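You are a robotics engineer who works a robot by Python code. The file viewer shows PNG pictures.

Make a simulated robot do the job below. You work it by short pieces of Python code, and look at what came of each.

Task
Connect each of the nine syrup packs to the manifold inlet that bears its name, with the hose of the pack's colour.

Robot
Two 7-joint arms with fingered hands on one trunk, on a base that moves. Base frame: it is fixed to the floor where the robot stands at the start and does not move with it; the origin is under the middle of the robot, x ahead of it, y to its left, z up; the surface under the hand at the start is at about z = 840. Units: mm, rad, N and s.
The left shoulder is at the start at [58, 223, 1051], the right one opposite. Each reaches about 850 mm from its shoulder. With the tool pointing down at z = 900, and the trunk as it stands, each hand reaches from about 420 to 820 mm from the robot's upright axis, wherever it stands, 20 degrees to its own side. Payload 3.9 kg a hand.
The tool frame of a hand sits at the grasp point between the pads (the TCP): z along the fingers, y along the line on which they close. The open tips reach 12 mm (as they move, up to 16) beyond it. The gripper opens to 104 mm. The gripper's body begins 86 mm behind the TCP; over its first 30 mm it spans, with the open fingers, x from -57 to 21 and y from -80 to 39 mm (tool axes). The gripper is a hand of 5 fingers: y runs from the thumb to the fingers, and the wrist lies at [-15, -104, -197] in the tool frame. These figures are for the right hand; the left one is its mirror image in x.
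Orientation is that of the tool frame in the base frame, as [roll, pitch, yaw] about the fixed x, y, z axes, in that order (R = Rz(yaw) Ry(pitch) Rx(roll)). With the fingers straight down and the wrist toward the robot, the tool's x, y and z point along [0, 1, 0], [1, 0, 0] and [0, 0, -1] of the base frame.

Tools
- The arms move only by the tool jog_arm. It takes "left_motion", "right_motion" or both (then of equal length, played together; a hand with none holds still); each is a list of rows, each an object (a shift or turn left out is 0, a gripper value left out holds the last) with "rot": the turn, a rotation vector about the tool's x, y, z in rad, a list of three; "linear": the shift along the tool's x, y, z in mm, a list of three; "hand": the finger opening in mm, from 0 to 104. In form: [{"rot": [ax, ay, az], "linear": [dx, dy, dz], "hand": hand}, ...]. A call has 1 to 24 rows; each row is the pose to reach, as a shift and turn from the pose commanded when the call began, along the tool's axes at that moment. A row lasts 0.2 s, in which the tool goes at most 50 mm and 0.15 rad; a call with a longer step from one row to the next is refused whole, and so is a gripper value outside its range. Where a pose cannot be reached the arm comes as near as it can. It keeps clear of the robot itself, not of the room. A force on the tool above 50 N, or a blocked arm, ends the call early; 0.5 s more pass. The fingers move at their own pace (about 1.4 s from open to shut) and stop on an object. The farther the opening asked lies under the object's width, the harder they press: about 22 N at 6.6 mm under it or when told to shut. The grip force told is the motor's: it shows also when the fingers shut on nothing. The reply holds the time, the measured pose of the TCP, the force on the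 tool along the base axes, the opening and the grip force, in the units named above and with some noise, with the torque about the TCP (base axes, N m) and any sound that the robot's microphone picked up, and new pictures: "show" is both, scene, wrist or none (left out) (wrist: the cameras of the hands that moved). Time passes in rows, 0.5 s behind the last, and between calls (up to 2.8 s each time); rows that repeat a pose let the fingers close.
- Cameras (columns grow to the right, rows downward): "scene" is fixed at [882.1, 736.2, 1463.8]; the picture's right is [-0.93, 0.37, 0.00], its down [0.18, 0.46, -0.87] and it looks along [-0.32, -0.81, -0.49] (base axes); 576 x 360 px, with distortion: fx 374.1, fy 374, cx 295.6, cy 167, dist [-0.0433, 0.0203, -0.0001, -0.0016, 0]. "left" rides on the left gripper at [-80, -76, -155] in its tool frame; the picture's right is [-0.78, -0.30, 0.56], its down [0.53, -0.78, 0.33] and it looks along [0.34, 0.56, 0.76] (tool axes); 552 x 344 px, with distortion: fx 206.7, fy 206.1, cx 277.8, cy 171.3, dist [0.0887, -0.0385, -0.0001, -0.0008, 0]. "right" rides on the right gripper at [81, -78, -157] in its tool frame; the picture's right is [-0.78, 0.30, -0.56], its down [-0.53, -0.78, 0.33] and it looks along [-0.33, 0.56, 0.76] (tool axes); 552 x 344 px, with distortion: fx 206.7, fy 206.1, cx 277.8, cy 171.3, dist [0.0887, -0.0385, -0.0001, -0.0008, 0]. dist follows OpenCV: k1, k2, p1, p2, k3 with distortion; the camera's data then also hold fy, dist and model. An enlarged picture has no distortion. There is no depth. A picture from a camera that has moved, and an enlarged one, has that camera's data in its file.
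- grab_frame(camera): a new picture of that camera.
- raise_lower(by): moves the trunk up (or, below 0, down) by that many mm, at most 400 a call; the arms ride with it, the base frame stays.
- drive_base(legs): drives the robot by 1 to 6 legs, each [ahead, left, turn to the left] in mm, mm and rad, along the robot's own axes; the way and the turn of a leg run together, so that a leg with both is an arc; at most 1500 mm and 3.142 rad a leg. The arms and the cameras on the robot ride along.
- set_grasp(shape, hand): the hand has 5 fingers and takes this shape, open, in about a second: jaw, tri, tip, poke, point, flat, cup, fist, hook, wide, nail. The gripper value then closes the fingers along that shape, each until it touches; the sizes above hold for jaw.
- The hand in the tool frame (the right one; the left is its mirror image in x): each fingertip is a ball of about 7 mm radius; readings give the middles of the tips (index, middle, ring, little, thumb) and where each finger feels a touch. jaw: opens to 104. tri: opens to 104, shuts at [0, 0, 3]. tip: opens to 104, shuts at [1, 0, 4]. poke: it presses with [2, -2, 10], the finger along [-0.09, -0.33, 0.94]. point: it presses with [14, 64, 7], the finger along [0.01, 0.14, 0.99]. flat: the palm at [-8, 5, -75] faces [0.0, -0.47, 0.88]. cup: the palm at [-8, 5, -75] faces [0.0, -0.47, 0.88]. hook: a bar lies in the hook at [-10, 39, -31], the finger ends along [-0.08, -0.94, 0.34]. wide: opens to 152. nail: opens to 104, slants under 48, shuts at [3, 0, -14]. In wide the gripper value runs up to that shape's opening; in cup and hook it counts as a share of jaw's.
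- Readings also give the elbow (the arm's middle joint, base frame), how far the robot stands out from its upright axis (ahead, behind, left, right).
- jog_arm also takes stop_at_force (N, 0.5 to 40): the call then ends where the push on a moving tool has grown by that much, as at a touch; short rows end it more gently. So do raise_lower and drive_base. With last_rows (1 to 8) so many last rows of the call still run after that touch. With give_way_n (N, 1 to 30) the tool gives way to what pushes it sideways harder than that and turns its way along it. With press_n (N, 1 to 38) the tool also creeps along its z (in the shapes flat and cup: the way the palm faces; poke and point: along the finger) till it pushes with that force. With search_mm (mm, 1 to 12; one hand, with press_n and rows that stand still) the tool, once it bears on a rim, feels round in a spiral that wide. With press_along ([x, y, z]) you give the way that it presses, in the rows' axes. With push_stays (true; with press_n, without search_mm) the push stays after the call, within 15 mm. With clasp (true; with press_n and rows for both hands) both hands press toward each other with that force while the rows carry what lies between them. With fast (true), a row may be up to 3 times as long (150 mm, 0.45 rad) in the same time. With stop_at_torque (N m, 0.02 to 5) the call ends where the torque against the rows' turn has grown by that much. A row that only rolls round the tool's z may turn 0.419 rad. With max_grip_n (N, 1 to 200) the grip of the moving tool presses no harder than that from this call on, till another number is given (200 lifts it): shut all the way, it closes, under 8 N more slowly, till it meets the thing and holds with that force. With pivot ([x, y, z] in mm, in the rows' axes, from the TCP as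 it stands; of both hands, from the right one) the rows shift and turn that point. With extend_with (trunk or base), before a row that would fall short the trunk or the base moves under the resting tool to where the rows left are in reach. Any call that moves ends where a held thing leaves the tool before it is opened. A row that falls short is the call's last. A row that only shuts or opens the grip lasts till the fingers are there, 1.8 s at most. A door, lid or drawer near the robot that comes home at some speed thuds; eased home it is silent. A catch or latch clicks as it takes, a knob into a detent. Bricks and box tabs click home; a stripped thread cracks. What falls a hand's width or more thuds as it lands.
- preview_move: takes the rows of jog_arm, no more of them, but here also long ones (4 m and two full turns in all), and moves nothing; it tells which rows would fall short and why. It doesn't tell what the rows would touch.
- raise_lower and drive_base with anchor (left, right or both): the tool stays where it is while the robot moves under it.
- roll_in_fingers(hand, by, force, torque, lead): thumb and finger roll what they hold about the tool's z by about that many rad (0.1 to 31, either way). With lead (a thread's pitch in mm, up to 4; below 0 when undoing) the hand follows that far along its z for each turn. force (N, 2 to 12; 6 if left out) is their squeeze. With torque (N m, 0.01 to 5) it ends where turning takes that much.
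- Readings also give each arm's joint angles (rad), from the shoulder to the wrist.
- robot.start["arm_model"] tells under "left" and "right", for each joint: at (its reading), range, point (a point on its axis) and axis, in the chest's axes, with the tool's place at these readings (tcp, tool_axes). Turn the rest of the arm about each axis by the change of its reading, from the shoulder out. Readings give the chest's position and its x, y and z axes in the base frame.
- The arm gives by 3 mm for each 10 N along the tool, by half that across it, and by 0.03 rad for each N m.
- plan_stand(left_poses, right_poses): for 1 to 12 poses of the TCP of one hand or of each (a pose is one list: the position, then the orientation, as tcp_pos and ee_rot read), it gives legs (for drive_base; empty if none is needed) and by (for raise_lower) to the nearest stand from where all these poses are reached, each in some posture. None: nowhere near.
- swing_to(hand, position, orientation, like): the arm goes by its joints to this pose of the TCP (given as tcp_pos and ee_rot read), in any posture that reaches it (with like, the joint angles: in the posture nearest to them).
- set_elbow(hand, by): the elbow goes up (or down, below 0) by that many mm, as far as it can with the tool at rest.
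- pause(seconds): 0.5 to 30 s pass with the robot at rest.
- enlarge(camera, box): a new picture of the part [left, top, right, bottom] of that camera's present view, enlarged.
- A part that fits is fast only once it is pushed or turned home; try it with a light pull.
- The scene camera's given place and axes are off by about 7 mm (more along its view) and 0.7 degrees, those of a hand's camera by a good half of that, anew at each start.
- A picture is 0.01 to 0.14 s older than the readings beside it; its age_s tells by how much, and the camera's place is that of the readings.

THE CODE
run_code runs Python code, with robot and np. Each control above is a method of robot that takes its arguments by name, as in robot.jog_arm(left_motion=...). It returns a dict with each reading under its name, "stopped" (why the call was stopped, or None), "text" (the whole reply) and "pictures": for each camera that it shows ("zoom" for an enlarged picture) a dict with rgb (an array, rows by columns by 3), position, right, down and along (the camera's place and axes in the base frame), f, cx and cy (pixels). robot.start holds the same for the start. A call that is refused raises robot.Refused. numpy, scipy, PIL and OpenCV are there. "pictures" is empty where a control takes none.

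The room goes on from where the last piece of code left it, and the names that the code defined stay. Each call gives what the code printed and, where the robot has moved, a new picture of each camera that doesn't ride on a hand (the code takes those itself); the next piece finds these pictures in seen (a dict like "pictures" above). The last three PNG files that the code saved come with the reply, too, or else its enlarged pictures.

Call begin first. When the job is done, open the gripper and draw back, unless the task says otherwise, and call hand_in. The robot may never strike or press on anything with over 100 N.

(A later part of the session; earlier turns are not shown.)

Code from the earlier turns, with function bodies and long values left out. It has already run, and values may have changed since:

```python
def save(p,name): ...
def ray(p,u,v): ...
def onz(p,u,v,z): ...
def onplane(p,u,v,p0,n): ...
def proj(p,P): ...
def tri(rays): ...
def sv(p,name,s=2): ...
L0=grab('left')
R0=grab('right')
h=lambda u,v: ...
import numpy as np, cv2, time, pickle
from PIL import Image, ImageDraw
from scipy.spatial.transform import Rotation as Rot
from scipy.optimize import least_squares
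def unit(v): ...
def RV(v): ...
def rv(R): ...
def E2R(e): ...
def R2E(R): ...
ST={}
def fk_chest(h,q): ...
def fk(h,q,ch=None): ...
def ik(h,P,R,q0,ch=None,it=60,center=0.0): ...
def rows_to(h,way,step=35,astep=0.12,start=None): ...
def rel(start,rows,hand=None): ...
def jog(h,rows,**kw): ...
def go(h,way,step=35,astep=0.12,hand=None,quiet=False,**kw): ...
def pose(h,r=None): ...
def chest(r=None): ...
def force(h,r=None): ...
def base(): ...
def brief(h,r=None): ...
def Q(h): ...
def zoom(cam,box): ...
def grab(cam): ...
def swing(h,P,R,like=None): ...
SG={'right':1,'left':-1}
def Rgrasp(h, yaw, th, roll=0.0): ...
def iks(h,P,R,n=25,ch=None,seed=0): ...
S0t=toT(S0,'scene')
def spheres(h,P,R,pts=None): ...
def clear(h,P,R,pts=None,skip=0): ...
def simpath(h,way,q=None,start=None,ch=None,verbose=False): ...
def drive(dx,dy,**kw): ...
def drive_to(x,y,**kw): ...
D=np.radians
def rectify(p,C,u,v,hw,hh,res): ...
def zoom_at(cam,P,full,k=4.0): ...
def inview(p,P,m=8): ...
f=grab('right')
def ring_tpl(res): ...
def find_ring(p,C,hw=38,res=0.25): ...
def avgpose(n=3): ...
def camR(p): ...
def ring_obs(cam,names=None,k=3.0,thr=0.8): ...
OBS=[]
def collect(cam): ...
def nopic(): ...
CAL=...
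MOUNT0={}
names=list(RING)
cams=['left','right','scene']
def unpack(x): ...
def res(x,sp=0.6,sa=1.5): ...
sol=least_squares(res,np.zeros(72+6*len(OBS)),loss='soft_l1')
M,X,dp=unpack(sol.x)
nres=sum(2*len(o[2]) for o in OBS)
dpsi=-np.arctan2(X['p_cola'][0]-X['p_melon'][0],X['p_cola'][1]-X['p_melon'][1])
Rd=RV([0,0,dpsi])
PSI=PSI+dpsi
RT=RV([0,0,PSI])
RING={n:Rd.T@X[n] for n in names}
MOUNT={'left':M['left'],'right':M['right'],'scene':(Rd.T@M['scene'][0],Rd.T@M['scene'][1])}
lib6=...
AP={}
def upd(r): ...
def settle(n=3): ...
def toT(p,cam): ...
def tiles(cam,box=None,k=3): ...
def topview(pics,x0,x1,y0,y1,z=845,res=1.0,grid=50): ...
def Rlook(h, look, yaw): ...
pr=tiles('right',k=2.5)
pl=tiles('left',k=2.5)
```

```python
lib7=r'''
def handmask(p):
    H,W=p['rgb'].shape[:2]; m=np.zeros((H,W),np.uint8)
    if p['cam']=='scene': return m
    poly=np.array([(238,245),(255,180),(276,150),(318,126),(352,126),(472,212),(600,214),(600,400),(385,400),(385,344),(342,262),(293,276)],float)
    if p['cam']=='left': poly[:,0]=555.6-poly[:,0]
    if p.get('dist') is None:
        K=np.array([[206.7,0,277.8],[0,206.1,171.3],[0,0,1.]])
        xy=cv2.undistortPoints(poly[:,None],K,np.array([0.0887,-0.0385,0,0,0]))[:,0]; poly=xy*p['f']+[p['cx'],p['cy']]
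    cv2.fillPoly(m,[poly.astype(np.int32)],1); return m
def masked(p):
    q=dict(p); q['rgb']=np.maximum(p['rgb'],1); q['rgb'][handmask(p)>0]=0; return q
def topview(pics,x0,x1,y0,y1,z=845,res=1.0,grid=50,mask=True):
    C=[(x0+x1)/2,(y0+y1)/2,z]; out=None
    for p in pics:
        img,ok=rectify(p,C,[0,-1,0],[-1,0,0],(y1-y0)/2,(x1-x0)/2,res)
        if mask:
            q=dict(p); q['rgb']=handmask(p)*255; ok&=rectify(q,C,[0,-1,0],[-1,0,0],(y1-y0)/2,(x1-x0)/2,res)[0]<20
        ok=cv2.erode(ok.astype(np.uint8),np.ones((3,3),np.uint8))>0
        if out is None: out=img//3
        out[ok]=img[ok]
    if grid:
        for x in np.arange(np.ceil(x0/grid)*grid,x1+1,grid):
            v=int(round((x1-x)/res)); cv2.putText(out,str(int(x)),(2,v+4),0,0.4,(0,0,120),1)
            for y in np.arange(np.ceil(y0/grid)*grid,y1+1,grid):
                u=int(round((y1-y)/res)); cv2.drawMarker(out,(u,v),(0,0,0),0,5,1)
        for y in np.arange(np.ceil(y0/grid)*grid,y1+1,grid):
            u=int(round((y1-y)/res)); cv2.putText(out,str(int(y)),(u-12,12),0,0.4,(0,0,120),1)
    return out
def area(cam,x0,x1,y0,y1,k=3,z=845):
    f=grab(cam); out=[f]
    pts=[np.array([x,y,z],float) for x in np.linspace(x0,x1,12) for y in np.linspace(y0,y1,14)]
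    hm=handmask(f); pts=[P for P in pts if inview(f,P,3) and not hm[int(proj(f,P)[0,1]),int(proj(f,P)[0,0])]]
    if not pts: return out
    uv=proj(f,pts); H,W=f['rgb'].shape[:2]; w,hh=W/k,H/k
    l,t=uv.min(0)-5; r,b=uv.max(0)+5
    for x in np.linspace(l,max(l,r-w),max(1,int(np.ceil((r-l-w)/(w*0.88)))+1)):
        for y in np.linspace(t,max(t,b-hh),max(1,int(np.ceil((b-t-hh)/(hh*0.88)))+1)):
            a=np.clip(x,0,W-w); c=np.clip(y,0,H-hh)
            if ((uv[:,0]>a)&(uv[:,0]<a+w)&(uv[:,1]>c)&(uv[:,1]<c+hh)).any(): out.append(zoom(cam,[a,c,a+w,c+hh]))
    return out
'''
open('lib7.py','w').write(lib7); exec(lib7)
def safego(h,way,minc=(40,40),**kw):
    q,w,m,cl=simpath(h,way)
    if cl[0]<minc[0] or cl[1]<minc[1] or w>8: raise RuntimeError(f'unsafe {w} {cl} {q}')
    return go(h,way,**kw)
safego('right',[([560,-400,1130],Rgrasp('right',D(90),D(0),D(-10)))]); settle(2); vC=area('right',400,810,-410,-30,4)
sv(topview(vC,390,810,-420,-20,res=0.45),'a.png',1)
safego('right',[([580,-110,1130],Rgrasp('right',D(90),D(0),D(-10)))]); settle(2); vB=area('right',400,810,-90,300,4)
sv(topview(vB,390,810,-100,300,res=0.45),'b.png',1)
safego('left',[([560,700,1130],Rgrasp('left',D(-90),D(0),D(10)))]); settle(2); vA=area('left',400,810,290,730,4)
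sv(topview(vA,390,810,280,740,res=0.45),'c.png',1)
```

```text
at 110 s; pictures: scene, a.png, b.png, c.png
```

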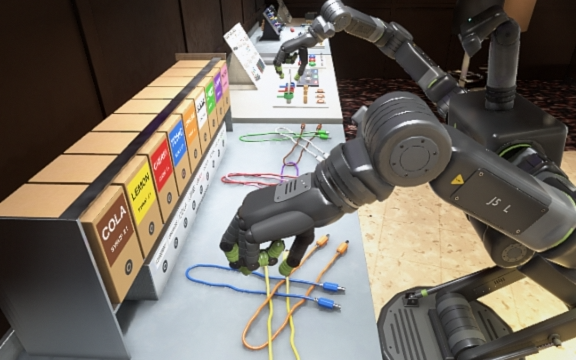

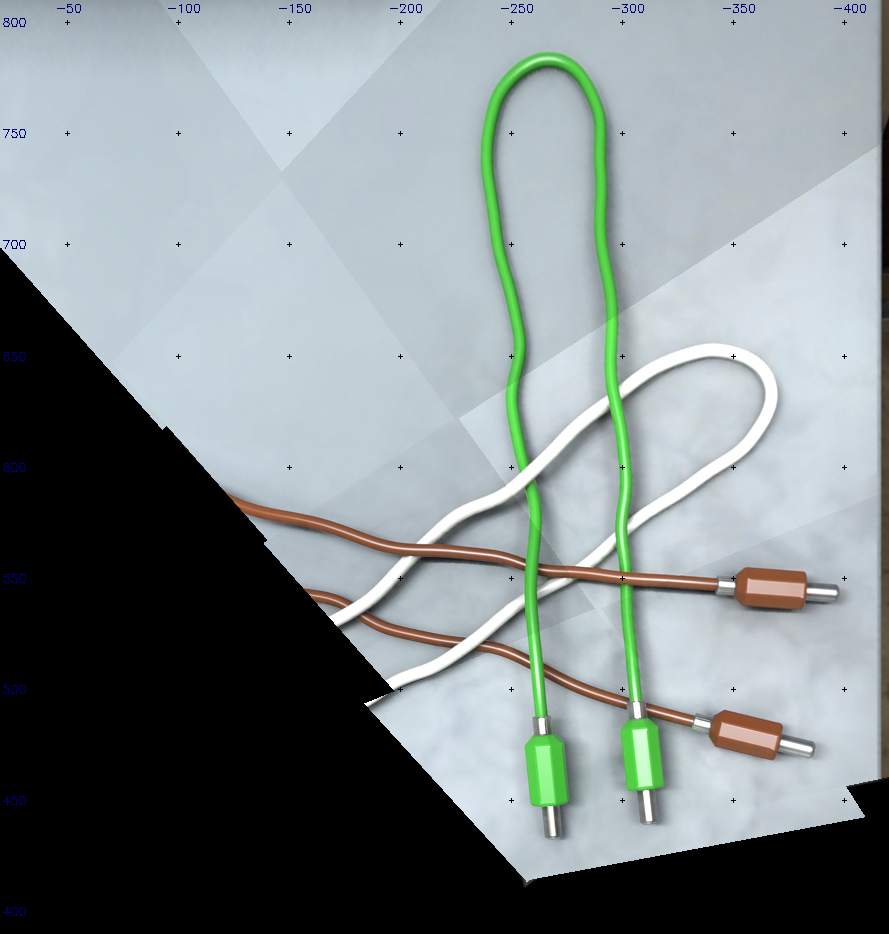

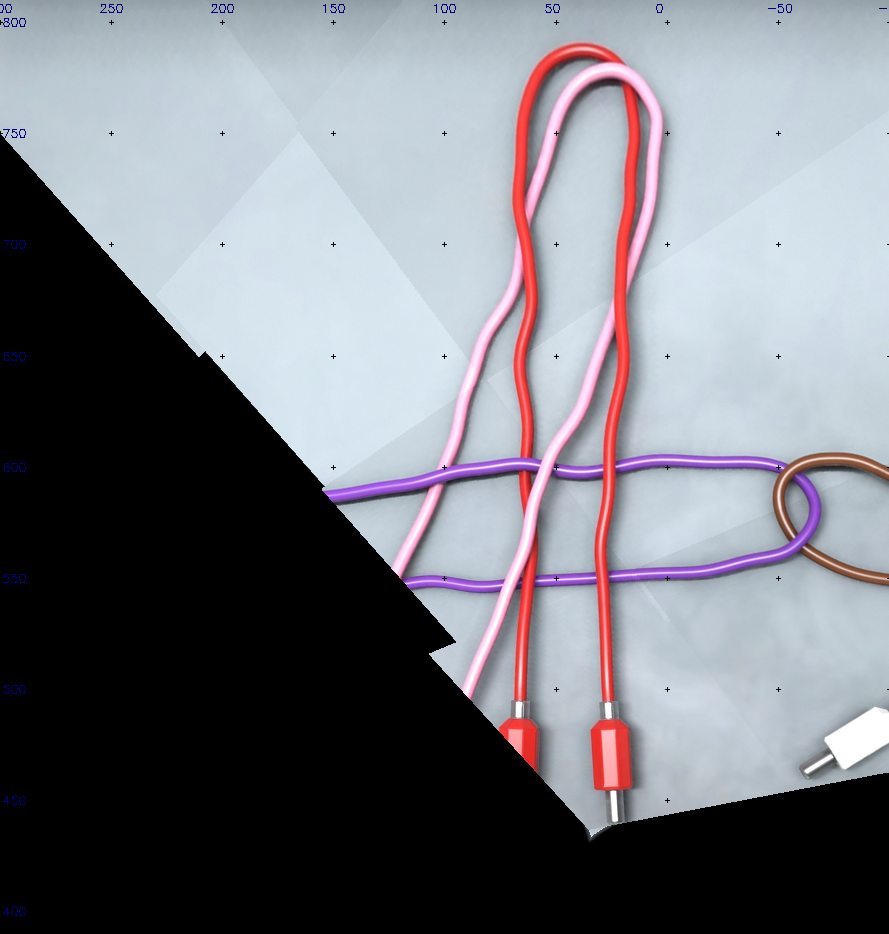

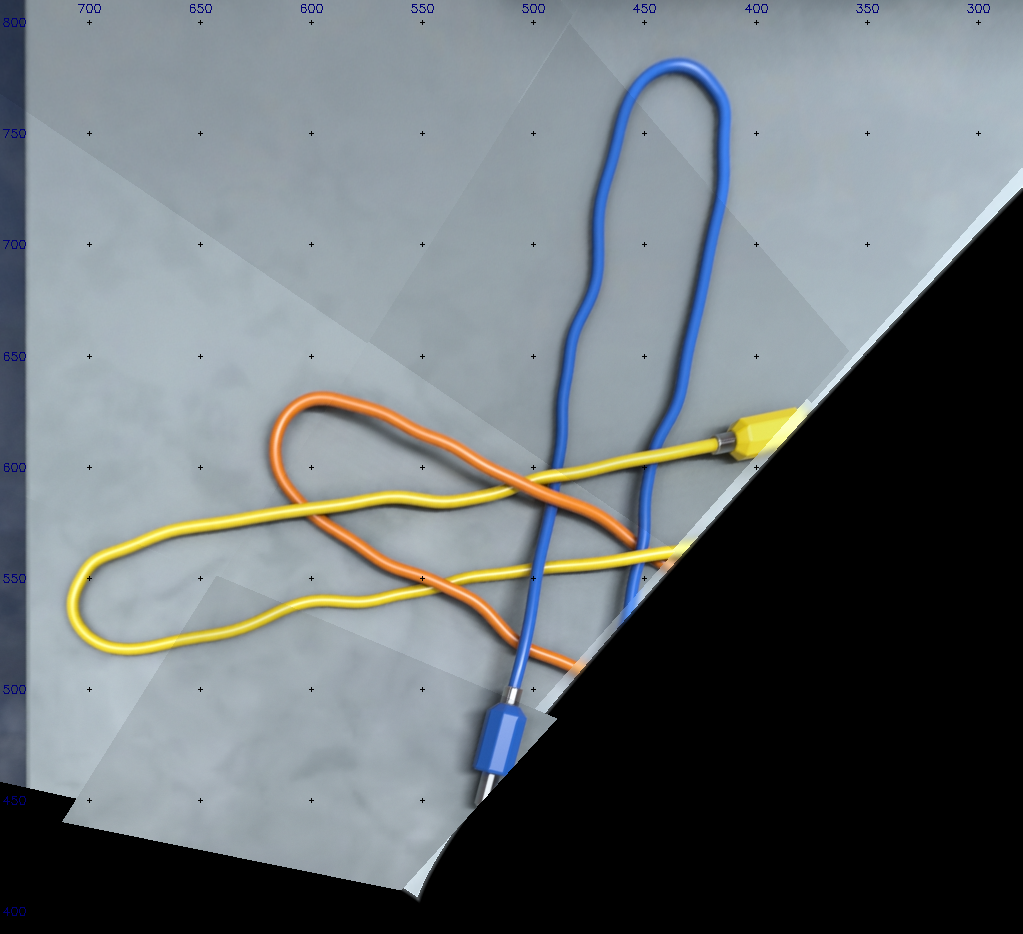

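```python
safego('left',[([560,700,1250],Rgrasp('left',D(-90),D(10),D(0)))])
safego('right',[([500,90,960],Rgrasp('right',D(90),D(25),D(-10)))]); settle(3)
f=grab('right'); za=zoom_at('right',[545,250,848],f,6)
fs=grab('scene'); zb=zoom_at('scene',[545,255,848],fs,8)
sv(f,'a.png',1.5); sv(za,'b.png',2); sv(zb,'c.png',2)
```

```text
Traceback (most recent call last):
  File "code20", line 2, in <module>
    safego('left',[([560,700,1250],Rgrasp('left',D(-90),D(10),D(0)))])
    ~~~~~~^^^^^^^^^^^^^^^^^^^^^^^^^^^^^^^^^^^^^^^^^^^^^^^^^^^^^^^^^^^^
  File "code19", line 47, in safego
    if cl[0]<minc[0] or cl[1]<minc[1] or w>8: raise RuntimeError(f'unsafe {w} {cl} {q}')
                                              ^^^^^^^^^^^^^^^^^^^^^^^^^^^^^^^^^^^^^^^^^^
RuntimeError: unsafe 48.4 [192 201] [ 2.441  0.72  -1.231  0.336  1.355 -1.721 -0.293]
at 110 s; pictures: none, as the robot has not moved
```

```python
safego('left',[([450,600,1200],Rgrasp('left',D(-60),D(20),D(10)))])
safego('right',[([500,90,980],Rgrasp('right',D(80),D(25),D(-10)))]); settle(3)
f=grab('right'); za=zoom_at('right',[545,250,848],f,5)
fs=grab('scene'); zb=zoom_at('scene',[545,255,848],fs,8)
sv(f,'a.png',1.5); sv(za,'b.png',2); sv(zb,'c.png',2)
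```

```text
at 116 s; pictures: scene, a.png, b.png, c.png
```

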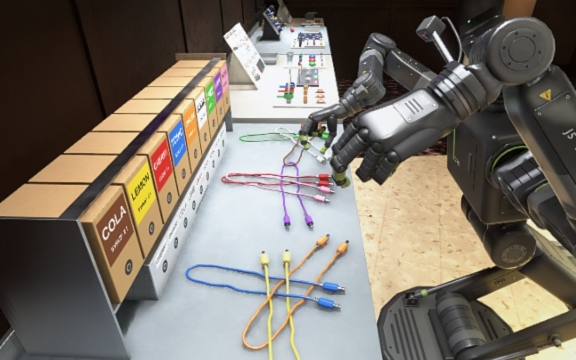

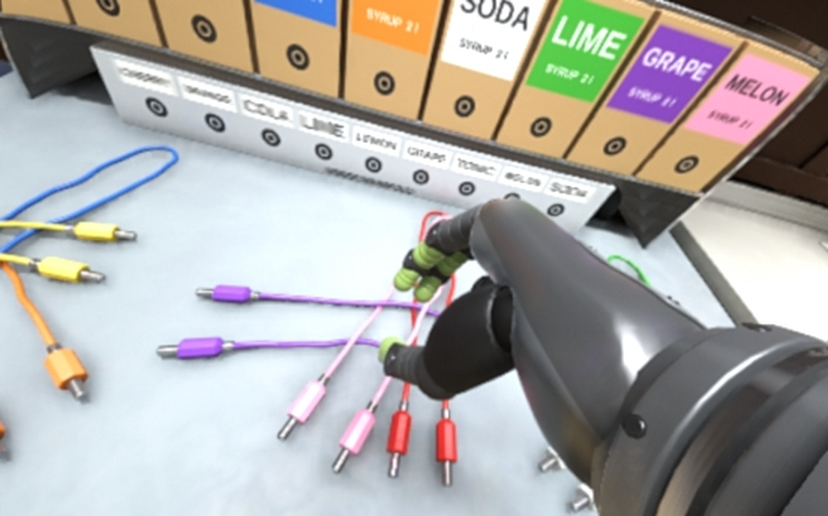

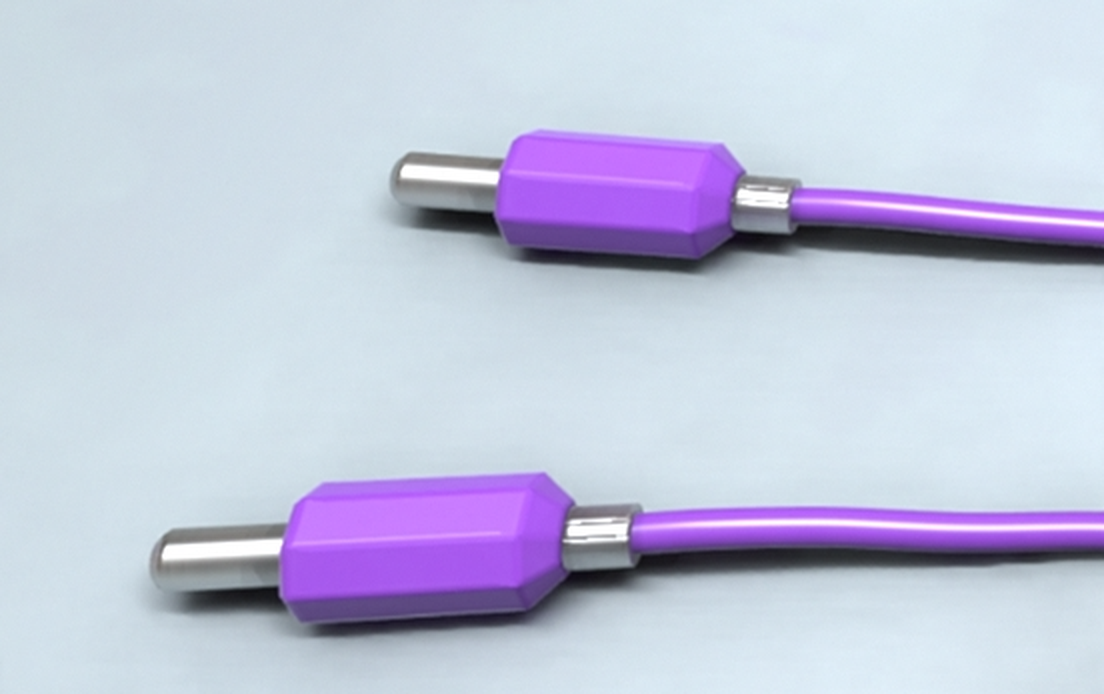

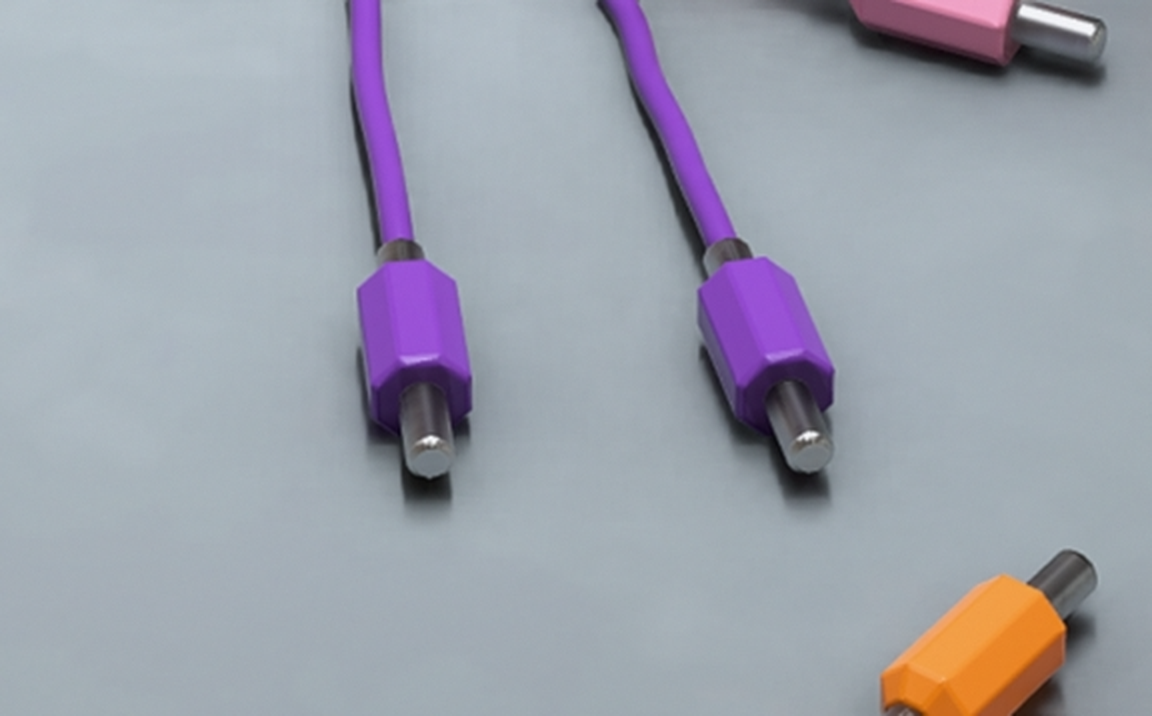

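```python
for a,b in [((521,143),(399,360)),((499,176),(439,358)),((708,153),(387,262)),((690,187),(425,260)),((300,500),(752,357)),((285,545),(793,353)),((522,490),(726,260)),((508,537),(764,257))]:
    X_,e=tri([ray(za,*h(*a)),ray(zb,*h(*b))]); print(X_.round(1),np.round(e,2))
sv(topview([za],490,590,200,300,z=848.5,res=0.1,grid=10,mask=False),'a.png',1)
```

```text
[572.  265.  855.6] [0.22 0.22]
[565.5 264.8 856. ] [0.19 0.19]
[575.9 239.6 856.3] [0.08 0.08]
[569.5 239.2 856.6] [0.03 0.03]
[513.9 263.1 855.8] [0.95 0.95]
[507.5 261.6 855.7] [0.64 0.64]
[519.2 238.2 856.9] [0.17 0.17]
[512.9 236.8 856.6] [0.22 0.22]
at 116 s; pictures: a.png
```

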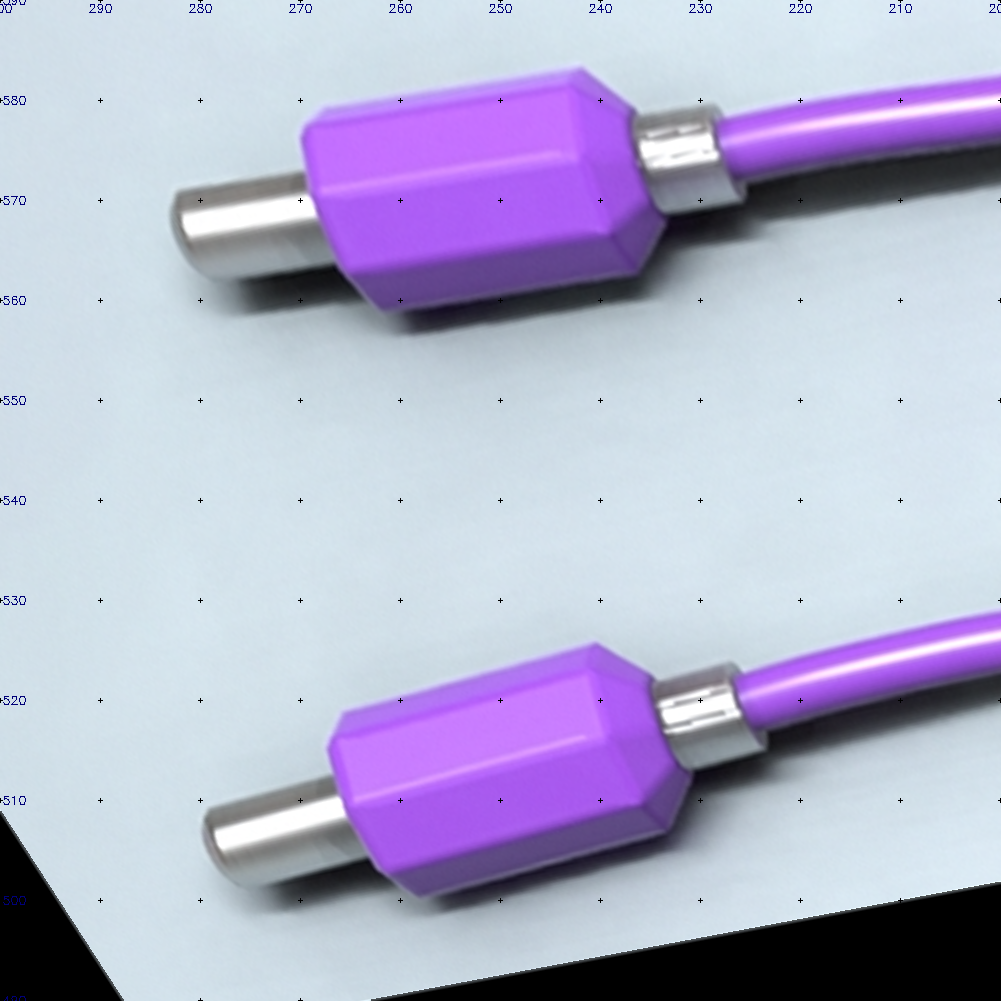

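```python
lib8=r'''
DIM=dict(w=8.0,L=26.0,L2=31.0,w2=4.5,rs=4.0,Ls=16.0)
def Rplug(yaw,pitch=0,roll=0): return RV([0,0,yaw])@RV([0,-pitch,0])@RV([roll,0,0])
def ypr(R):
    a=R[:,0]; yaw=np.arctan2(a[1],a[0]); pit=np.arcsin(a[2]); M=Rplug(yaw,pit).T@R
    ro=np.arctan2(M[2,1],M[1,1]); return np.degrees([yaw,pit,(ro+np.pi/8)%(np.pi/4)-np.pi/8])
def plug_edges(c,d=None):
    # c: camera position in the plug frame (origin: shoulder, x toward the tip)
    d=d or DIM; w,L,L2,w2,rs,Ls=[d[k] for k in('w','L','L2','w2','rs','Ls')]
    an=np.arange(8)*np.pi/4; N=np.stack([0*an,np.cos(an),np.sin(an)],1); av=an+np.pi/8; V=np.stack([0*av,np.cos(av),np.sin(av)],1)/np.cos(np.pi/8); ex=np.array([1.,0,0])
    k=(w-w2)/(L2-L); NT=N-k*ex
    A=np.vstack([N,NT,ex,-ex]); b=np.r_[np.full(8,w),np.full(8,w+k*L),0,L2]; fr=A@c>b
    P=[];T=[];Wt=[]
    def seg(p,q,n,wt):
        for t in (np.arange(n)+.5)/n: P.append(p+(q-p)*t);T.append(unit(q-p));Wt.append(wt)
    def e(f1,f2,p,q,n,m=1):
        if f1 or f2: seg(p,q,n,m*(1.0 if f1!=f2 else 0.35))
    for i in range(8):
        j=(i+1)%8
        e(fr[i],fr[j],V[i]*w,V[i]*w-L*ex,14)
        e(fr[8+i],fr[8+j],V[i]*w-L*ex,V[i]*w2-L2*ex,3)
        e(fr[j],fr[16],V[i]*w,V[j]*w,4,1.3)
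        e(fr[j],fr[8+j],V[i]*w-L*ex,V[j]*w-L*ex,4)
        e(fr[8+j],fr[17],V[i]*w2-L2*ex,V[j]*w2-L2*ex,2)
    n0=len(P); u=unit([0,c[1],c[2]]); v=np.cross(ex,u)
    for s in(1,-1):
        seg(s*v*rs,s*v*rs+(Ls-1)*ex,10,1.0); seg(s*v*rs-L2*ex,s*v*rs-(L2+7)*ex,3,0.7)
    sg=-1 if c[0]>Ls else 1
    for t in np.linspace(-1.3,1.3,9):
        rad=sg*np.cos(t)*u+np.sin(t)*v; tan=-sg*np.sin(t)*u+np.cos(t)*v
        g=abs(c[0]-Ls)/np.hypot(c[1],c[2])*np.cos(t)
        P.append(rad*rs+(Ls-1)*ex if g>1 else rad*(rs-1)+Ls*ex);T.append(tan);Wt.append(1.0)
    P=np.array(P);T=np.array(T);Wt=np.array(Wt)
    for i in range(n0,len(P)):
        dd=A@(c-P[i]); nn=b-A@P[i]; lo=max([0.]+list(nn[dd<0]/dd[dd<0])); hi=min([1.]+list(nn[dd>0]/dd[dd>0]))
        if hi>lo+1e-4: Wt[i]=0
    m=Wt>0
    return P[m],T[m],Wt[m]
def pproj(p,X):
    c=(X-p['position'])@camR(p); return c[...,:2]/c[...,2:]*p['f']+[p['cx'],p['cy']]
def grads(p,sig):
    lab=cv2.cvtColor(p['rgb'],cv2.COLOR_RGB2LAB).astype(np.float32)*np.float32([0.8,1.4,1.4]); g=cv2.GaussianBlur(lab,(0,0),sig)
    gx=cv2.Sobel(g,cv2.CV_32F,1,0)/8*sig*2.5; gy=cv2.Sobel(g,cv2.CV_32F,0,1)/8*sig*2.5
    return np.dstack([(gx*gx).sum(2),(gx*gy).sum(2),(gy*gy).sum(2)])
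def score_many(views,Ps,Rs):
    S=0;Wsum=0
    for p,G,(E,T,Wt) in views:
        X=Ps[:,None]+E@Rs.transpose(0,2,1); uv=pproj(p,X); t=pproj(p,X+0.5*T@Rs.transpose(0,2,1))-uv
        t/=np.linalg.norm(t,axis=2,keepdims=True)+1e-9
        g=cv2.remap(G,uv[...,0].astype(np.float32),uv[...,1].astype(np.float32),cv2.INTER_LINEAR,borderValue=0)
        nx,ny=-t[...,1],t[...,0]; n2=g[...,0]*nx*nx+2*g[...,1]*nx*ny+g[...,2]*ny*ny; t2=g[...,0]+g[...,2]-n2
        v=np.maximum(np.sqrt(np.maximum(n2,0))-np.sqrt(np.maximum(t2,0)),0); v=v/(v+20)
        S=S+v@Wt; Wsum+=Wt.sum()
    return S/Wsum
def fitplug(pics,P,R,sd=(3,3,1,4,2,8),d=None,prior=0.01,seed=0,stages=(1.2,0.7,0.4,0.25),piv=-14.):
    # sd: along, across, up (mm), roll, pitch, yaw (deg) in the plug frame, about a point piv on the axis
    rs=np.random.RandomState(seed); sd=np.array(sd,float)*[1,1,1,np.pi/180,np.pi/180,np.pi/180]; C0=np.array(P,float)+piv*R[:,0]
    def mk(x):
        y=x*sd; Rs=R@Rot.from_rotvec(y[:,3:]).as_matrix(); return C0+y[:,:3]@R.T-piv*Rs[:,:,0],Rs
    mu=np.zeros(6); cov=np.eye(6)
    for si,sm in enumerate(stages):
        Pc,Rc=[a[0] for a in mk(mu[None])]
        views=[(p,grads(p,max(0.8,sm*p['f']/np.linalg.norm(Pc-p['position']))),plug_edges(Rc.T@(p['position']-Pc),d)) for p in pics]
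        for it in range(7):
            n=1500 if si==0 and it<3 else 350
            x=rs.multivariate_normal(mu,cov,n); x[0]=mu; s=score_many(views,*mk(x))-prior*(x**2).sum(1)/2
            b=np.argsort(-s)[:n//14]; dx=x[b]-mu; cov=0.25*cov+0.75*(dx.T@dx)/len(b); mu=x[b].mean(0)
        cov=cov*2+np.diag((np.array([.2,.2,.2,.02,.012,.012])*sm/sd).clip(0,.3)**2)
    Pc,Rc=mk(mu[None]); return Pc[0],Rc[0],[round(float(score_many([v],Pc,Rc)[0]),2) for v in views]
def overlay(p,P,R,size=380,span=45,extra=(),d=None):
    C=P-8*R[:,0]; u,v=pproj(p,C); k=size/(2*span*p['f']/np.linalg.norm(C-p['position']))
    Mx=np.array([[k,0,size/2-k*u],[0,k,size/2-k*v]]); im=cv2.warpAffine(p['rgb'],Mx,(size,size),flags=cv2.INTER_CUBIC)
    E,T,Wt=plug_edges(R.T@(p['position']-P),d)
    for (a,b),w in zip(pproj(p,P+E@R.T),Wt): cv2.circle(im,(int((a*k+Mx[0,2])*8),int((b*k+Mx[1,2])*8)),6,(0,255,255) if w>.5 else (0,0,0),-1,cv2.LINE_AA,3)
    for X in extra:
        a,b=pproj(p,np.array(X,float)); cv2.drawMarker(im,(int(round(a*k+Mx[0,2])),int(round(b*k+Mx[1,2]))),(255,0,0),0,9,1)
    return im
def show(pics,P,R,name='a.png',**kw):
    Image.fromarray(np.hstack([overlay(p,P,R,**kw) for p in pics])).save(name)
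'''
open('lib8.py','w').write(lib8); exec(lib8)
t=time.time()
P,R,sc=fitplug([za,zb],[568,265,848],Rplug(D(98))); print(P,ypr(R),sc,time.time()-t)
P2,R2,sc=fitplug([za,zb],[511,262,848],Rplug(D(102))); print(P2,ypr(R2),sc,time.time()-t)
show([za,zb],P,R,'a.png',size=500,span=35); show([za,zb],P2,R2,'b.png',size=500,span=35)
for k,vals in [('w',[7.7,8,8.3]),('L',[25,26,27]),('Ls',[14,15,16,17]),('rs',[3.5,3.75,4,4.25])]:
    print(k,[(v,fitplug([za,zb],P,R,sd=(1,1,1,3,2,2),d={**DIM,k:v},stages=(0.4,0.25))[2]) for v in vals])
```

```text
[568.748 265.321 848.295] [98.689 -0.494  0.849] [0.53, 0.51] 1.34499192237854
[509.33  262.558 848.129] [105.366  -0.234  -0.837] [0.51, 0.47] 2.4540412425994873
w [(7.7, [0.5, 0.48]), (8, [0.53, 0.51]), (8.3, [0.55, 0.51])]
L [(25, [0.52, 0.49]), (26, [0.53, 0.51]), (27, [0.54, 0.5])]
Ls [(14, [0.5, 0.48]), (15, [0.51, 0.5]), (16, [0.53, 0.51]), (17, [0.52, 0.51])]
rs [(3.5, [0.49, 0.48]), (3.75, [0.52, 0.5]), (4, [0.53, 0.51]), (4.25, [0.53, 0.51])]
at 116 s; pictures: a.png, b.png
```

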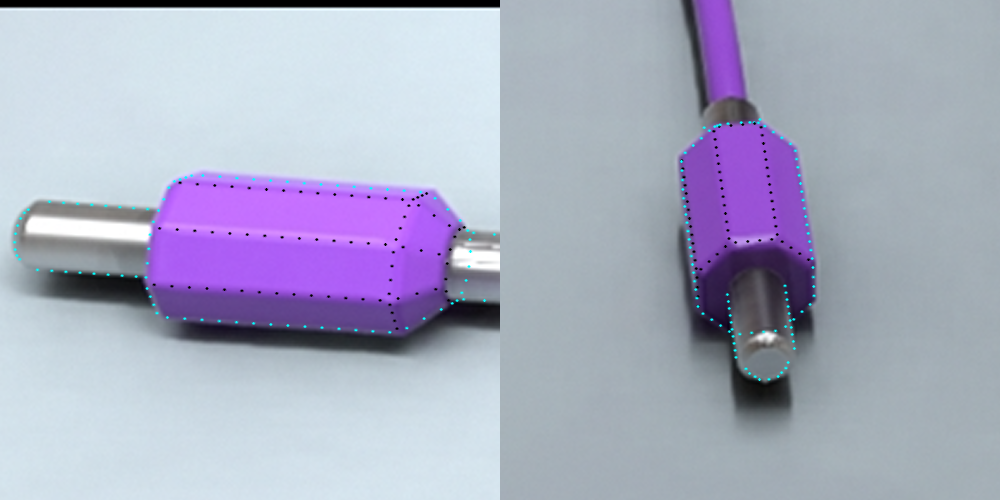

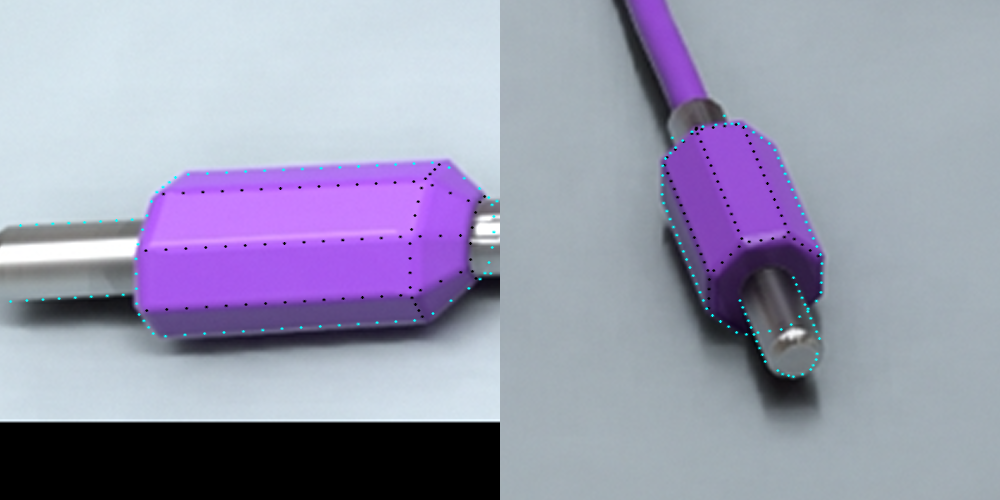

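```python
DIM.update(w=8.2,L=27.,L2=32.,w2=4.8)
safego('right',[([500,-80,1150],Rgrasp('right',D(50),D(25),D(-10)))])
safego('left',[([480,560,1200],Rgrasp('left',D(10),D(50),D(10)))])
f=grab('left'); sv(f,'a.png',1.6); print(f['position'],f['along'],f['right'])
safego('left',[([450,450,1180],Rgrasp('left',D(-50),D(25),D(10)))]); print(RT.T@ST['left_elbow'],ST['stands out'])
```

```text
[ 434.397  436.474 1354.318] [ 0.246  0.731 -0.636] [ 0.969 -0.169  0.181]
[ 145.618  663.184 1182.   ] [532.0, 424.0, 577.0, 551.0]
at 124 s; pictures: scene, a.png
```

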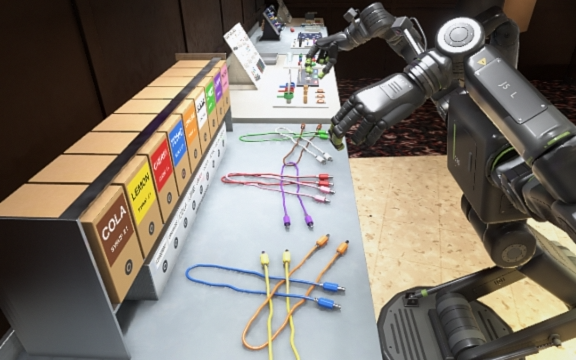

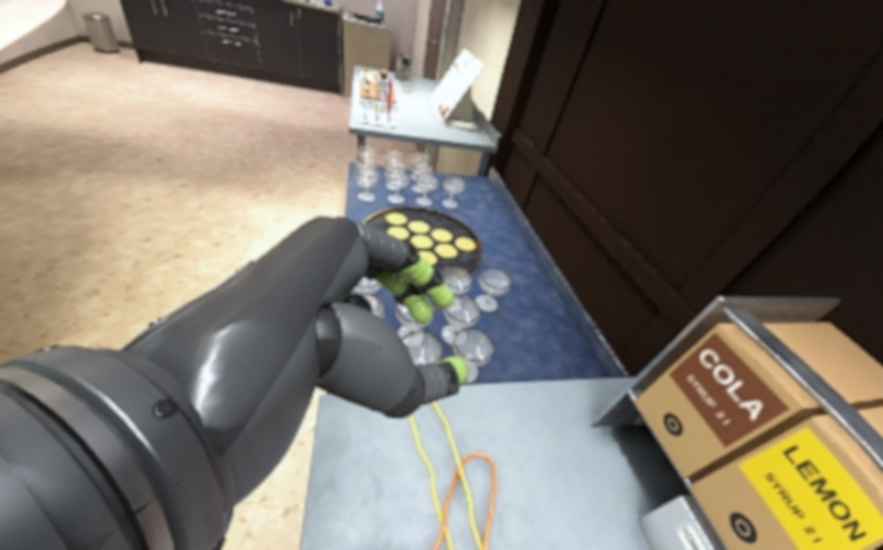

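```python
lib9=r'''
TH=np.radians(35); SP=-16.5; TIPZ=3.6
def chest_at(bx,by,dz=0): return np.array([bx+23,by+1.5,1056.+dz]),RV([0,0.1695,0])
def tcp_for(h,P,Rp,th=None,sp=None):
    # plug pose (shoulder P, frame Rp) -> tool pose
    R=Rp@Rgrasp(h,0,TH if th is None else th); return P+(SP if sp is None else sp)*Rp[:,0]-TIPZ*R[:,2],R
def quality(h,P,R,ch):
    best=(-1,None,None)
    for q7 in(1.5,-1.0):
        q,e,m=ik(h,P,R,[2.0,.7,-1.6,1.3,1.,-1.3,q7],ch,it=50,center=0.3)
        if e<2 and q[5]<0:
            pts=fk(h,q,ch)[2]
            if m>best[0]: best=(m,q,pts)
    return best
'''
open('lib9.py','w').write(lib9); exec(lib9)
print('pick: rows yaw, cols y rel base')
ys=[150,50,-50,-150,-250,-350,-450]
for x in (470,650):
  print('x',x,ys)
  for yaw in (-20,20,60,100,140,180,210):
    print(yaw,[round(quality('right',*tcp_for('right',np.array([x,y,848.]),Rplug(D(yaw))),chest_at(0,0))[0],2) for y in ys])
for z in (879.5,994.6):
  for ro in (0,-22,-45):
    print('ins',z,ro,[round(quality('right',*tcp_for('right',np.array([819,y,z]),Rplug(0,0,D(ro))),chest_at(0,0))[0],2) for y in ys])
```

```text
pick: rows yaw, cols y rel base
x 470 [150, 50, -50, -150, -250, -350, -450]
-20 [-1, 0.02, 0.17, 0.24, 0.23, 0.18, 0.0]
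20 [-1, -1, -1, -1, 0.03, 0.08, 0.24]
60 [0.19, 0.22, 0.12, 0.06, 0.13, 0.32, 0.59]
100 [0.59, 0.43, 0.36, 0.41, 0.55, 0.67, 0.5]
140 [0.67, 0.9, 0.85, 0.81, 0.66, 0.45, 0.17]
180 [0.21, 0.43, 0.37, 0.28, 0.16, 0.0, -1]
210 [-1, -1, 0.03, 0.02, 0.0, -1, -1]
x 650 [150, 50, -50, -150, -250, -350, -450]
-20 [-1, -1, -1, -1, 0.0, 0.02, 0.13]
20 [0.0, 0.12, 0.09, 0.21, 0.38, 0.6, 0.84]
60 [0.41, 0.67, 0.77, 0.74, 0.79, 0.95, 1.21]
100 [0.54, 0.8, 1.01, 1.14, 1.01, 0.82, -1]
140 [-1, -1, -1, -1, -1, -1, -1]
180 [-1, -1, -1, -1, -1, -1, -1]
210 [-1, -1, -1, -1, -1, -1, -1]
ins 879.5 0 [-1, -1, -1, -1, 0.49, 0.54, 0.31]
ins 879.5 -22 [-1, -1, -1, -1, 0.19, 0.5, 0.43]
ins 879.5 -45 [-1, -1, -1, -1, -1, 0.1, 0.17]
ins 994.6 0 [-1, -1, -1, -1, 0.33, 0.41, -1]
ins 994.6 -22 [-1, -1, -1, -1, 0.26, 0.52, 0.45]
ins 994.6 -45 [-1, -1, -1, -1, -1, 0.52, 0.53]
at 124 s; pictures: none, as the robot has not moved
```

```python
r=drive_to(45,410); print(base(),r['stopped'])
r=upd(robot.set_grasp(shape='tip',hand='right')); r=upd(robot.set_grasp(shape='tip',hand='left'))
r=upd(robot.jog_arm(left_motion=[{'hand':30}],right_motion=[{'hand':30}]))
PL=(P,R)
Pt,Rt=tcp_for('right',P,Rplug(np.arctan2(R[1,0],R[0,0])))
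safego('right',[(Pt+[0,0,120],Rt),(Pt+[0,0,35],Rt)],minc=(15,20)); settle(3); brief('right'); print(ST['right_fingertips'])
f=grab('right'); z=zoom_at('right',P-8*R[:,0],f,5)
P1,R1,sc=fitplug([z],P,R,sd=(3,3,0.3,2,1,4)); print(P1,ypr(R1),sc)
tp,tR=AP['right']; tips=[tp+tR@np.array(t) for t in ST['right_fingertips']]
z2=zoom_at('right',tp,f,5)
Image.fromarray(np.hstack([overlay(z,P1,R1,500),overlay(z2,tp,R1,500,extra=tips)])).save('a.png')
print(ring_obs('right').keys())
sv(f,'b.png',1.5)
```

```text
[ 51.754 411.009  -0.007] None
right t 134.3 pos [571.9 245.8 886.3] F [-0.2  0.4  0.3] w 31.4 g 0.0 q [1.96, 1.1, -1.88, 1.95, 1.59, -0.58, 0.9] stop: None
[[0.2, 21.6, 3.7], [-8.6, -4.3, -47.3], [-24.8, -8.0, -54.4], [-35.3, -7.5, -62.3], [0.5, -22.7, 3.0]]
[570.008 264.524 848.353] [99.048 -0.297  1.383] [0.43]
dict_keys(['m_cherry', 'm_orange', 'm_cola', 'm_lime', 'm_lemon', 'm_grape', 'm_tonic'])
at 134 s; pictures: scene, a.png, b.png
```

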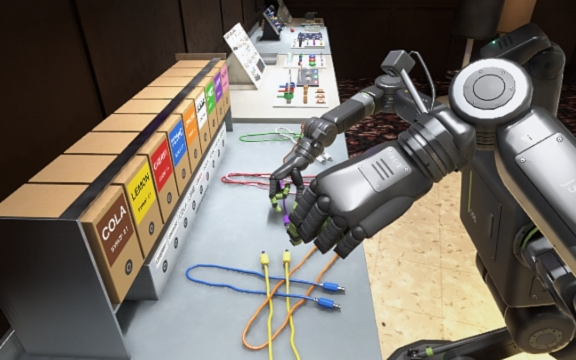

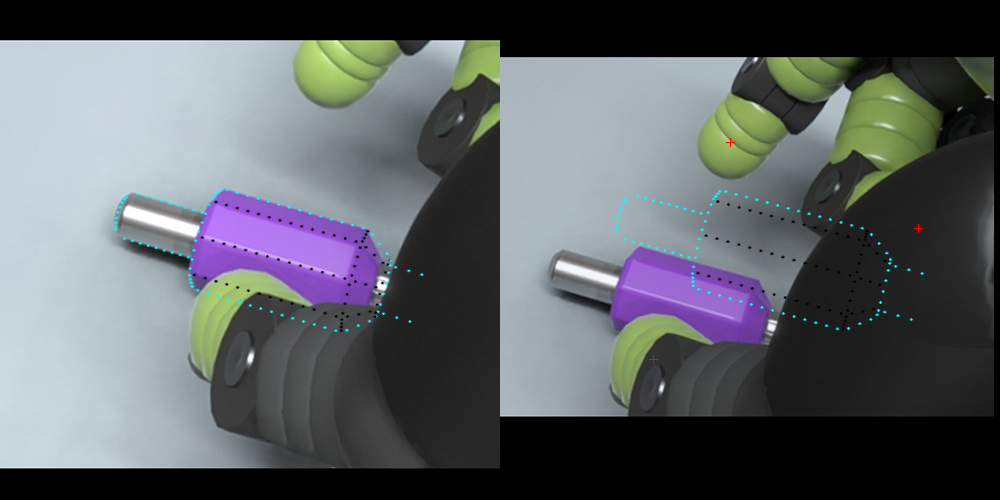

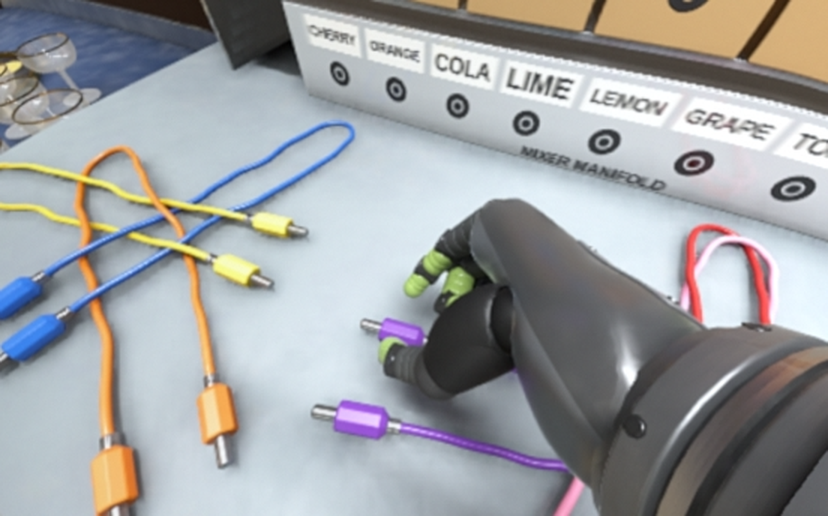

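```python
Pt,Rt=tcp_for('right',P1,Rplug(np.arctan2(R1[1,0],R1[0,0])))
r=go('right',[(Pt+[0,0,10],Rt),(Pt+[0,0,0.3],Rt)],step=12,stop_at_force=4); brief('right'); print(Pt)
r=jog('right',[{'hand':0}]); brief('right'); r=upd(robot.pause(seconds=0.5)); print(r['text'][r['text'].find('right_tcp'):][:900])
f=grab('right'); z=zoom_at('right',P1-8*R1[:,0],f,5)
r=go('right',[(Pt+[0,0,40],Rt)],step=10); settle(2); brief('right'); print(ST['right_fingertips'])
f=grab('right'); z2=zoom_at('right',P1+[0,0,40]-8*R1[:,0],f,5); fs=grab('scene'); z3=zoom_at('scene',P1+[0,0,40],fs,7)
P2,R2,sc=fitplug([z2,z3],P1+[0,0,40],R1,sd=(2,1.5,2,8,8,3)); print(P2,ypr(R2),sc)
Image.fromarray(np.hstack([overlay(z,P1,R1,400),overlay(z2,P2,R2,400),overlay(z3,P2,R2,400,span=70)])).save('a.png')
```

```text
right t 136.2 pos [572.5 245.3 852.2] F [ 1.  -0.5  2.4] w 31.8 g 0.1 q [1.88, 1.09, -1.9, 1.93, 1.55, -0.5, 0.88] stop: None
[572.928 246.19  851.302]
right t 137.0 pos [572.3 245.4 852.2] F [-0.8 -0.4  2.9] w 19.2 g 0.0 q [1.88, 1.09, -1.9, 1.93, 1.56, -0.5, 0.88] stop: None
right_tcp_pos: [622.6, -7.0, 852.2]
right_ee_rot: [-3.137, -0.614, 1.31]
right_wrist_force: [-0.3, 0.3, 2.5]
right_mean force: [-0.82, -0.1, 3.3]
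right_torque: [0.04, 0.05, 0.03]
right_gripper_width: 11.4
right_grasp_force: 21.7
right_shape: tip
right_fingertips: [[0.7, 11.8, 3.2], [-8.6, -4.3, -47.3], [-25.2, -6.6, -55.4], [-35.3, -7.5, -62.3], [0.8, -15.0, 2.5]]
right_touch: [[0.1, 7.6, 4.1], -, -, -, [-0.1, -12.1, 6.3]]
right_joint angles: [1.883, 1.093, -1.895, 1.927, 1.555, -0.506, 0.88]
right_elbow: [208.4, -198.0, 1067.5]
trunk travel left (down, up): [-175.0, 217.0]
robot x, y, heading: [213.5, 355.0, -0.423]
stands out: [576.0, 424.0, 576.0, 578.0]
chest position: [228.2, 346.2, 1056.3]
chest axes: [[0.8993, -0.4038, -0.168], [0.4096, 0.9123, -0.0001], [0.1533, -0.0687, 0.9858]]
right t 140.2 pos [572.4 246.7 891. ] F [ 0.4 -0.2 -1. ] w 12.7 g 10.3 q [1.96, 1.1, -1.87, 1.94, 1.62, -0.58, 0.87] stop: None
[[0.7, 11.8, 3.2], [-7.6, -1.8, -59.1], [-25.9, -4.3, -65.4], [-36.0, -5.0, -70.5], [1.8, -13.6, 3.3]]
[569.041 264.962 887.313] [99.829  2.772  2.089] [0.46, 0.4]
at 140 s; pictures: scene, a.png
```

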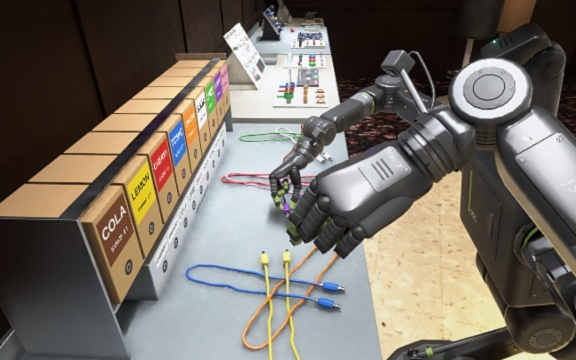

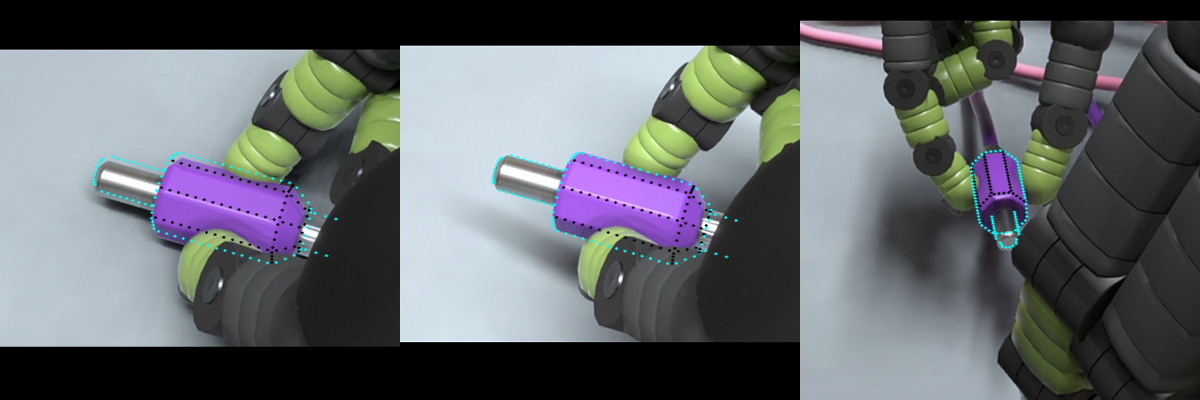

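```python
HELD={}
def sethold(h,P,R):
    tp,tR=AP[h]; ro=np.radians(ypr(R)); R=Rplug(*ro); HELD[h]=(tR.T@(P-tp),tR.T@R)
def held(h):
    tp,tR=AP[h]; return tp+tR@HELD[h][0],tR@HELD[h][1]
def tool_from(h,P,R):
    tR=R@HELD[h][1].T; return np.array(P,float)-tR@HELD[h][0],tR
sethold('right',P2,R2); print(HELD['right'][0])
def parkpose(h):
    b=base(); s=SG[h]
    return np.array([b[0]+340,b[1]-s*400,1080.]),Rgrasp(h,D(s*70),D(10),D(-s*25))
print(simpath('left',[parkpose('left')]))
safego('left',[parkpose('left')]); brief('left'); print(RT.T@ST['left_elbow'])
port=RING['m_grape']
way=[tool_from('right',[590,250,910],Rplug(D(90))),tool_from('right',[700,130,910],Rplug(D(30))),tool_from('right',port+[-60,0,5],Rplug(0))]
print(simpath('right',way))
safego('right',way,minc=(15,15),step=25,astep=0.1); brief('right')
r=go('right',[tool_from('right',port+[-28,0,0],Rplug(0))],step=10,stop_at_force=4); settle(3); brief('right')
def look_held(h,cams=None,sd=(1.5,1.2,1.5,5,7,2.5),port=None,name='a.png'):
    P,R=held(h); pics=[]
    for c in cams or [h,'scene']:
        f=grab(c); pics.append(zoom_at(c,P+3*R[:,0],f,7 if c=='scene' else 4.5))
    P,R,sc=fitplug(pics,P,R,sd=sd); print('held',P.round(1),ypr(R).round(1),sc)
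    ims=[overlay(p,P,R,420,span=48,extra=[] if port is None else [port]) for p in pics]
    Image.fromarray(np.hstack(ims)).save(name)
    return P,R,pics
P,R,pics=look_held('right',port=port); print([find_ring(p,port,hw=24) for p in pics],port)
```

```text
[13.091 -0.536 13.774]
(array([ 1.912,  1.943, -0.907,  2.458,  1.448, -1.317,  0.929]), 0.0, 0.06, array([146, 294]))
left t 141.9 pos [ 391.5  811.4 1080.9] F [ 0.6 -0.6  0.4] w 28.9 g 0.1 q [2.65, 1.85, -1.48, 2.45, 1.4, -1.58, 0.88] stop: None
[ 66.458 951.602 993.3  ]
(array([ 1.493,  0.582, -1.181,  1.34 ,  0.428, -1.774,  2.269]), 0.0, 0.23, array([35, 47]))
right t 146.5 pos [741.4  83.7 888.6] F [ 0.1  1.2 -0.5] w 11.8 g 9.5 q [1.91, 0.59, -1.89, 1.35, 0.9, -1.55, 2.57] stop: None
right t 150.1 pos [773.4  81.3 884.4] F [-0.8 -0.2 -1. ] w 11.7 g 9.7 q [1.87, 0.51, -1.87, 1.15, 0.9, -1.48, 2.49] stop: None
held [793.   81.5 879.9] [2.7 2.4 0.2] [0.43, 0.34]
[(array([819.189,  80.846, 878.848]), 0.9258354306221008), (array([819.189,  82.021, 879.245]), 0.933998167514801)] [819.189  82.004 879.508]
at 150 s; pictures: scene, a.png
```

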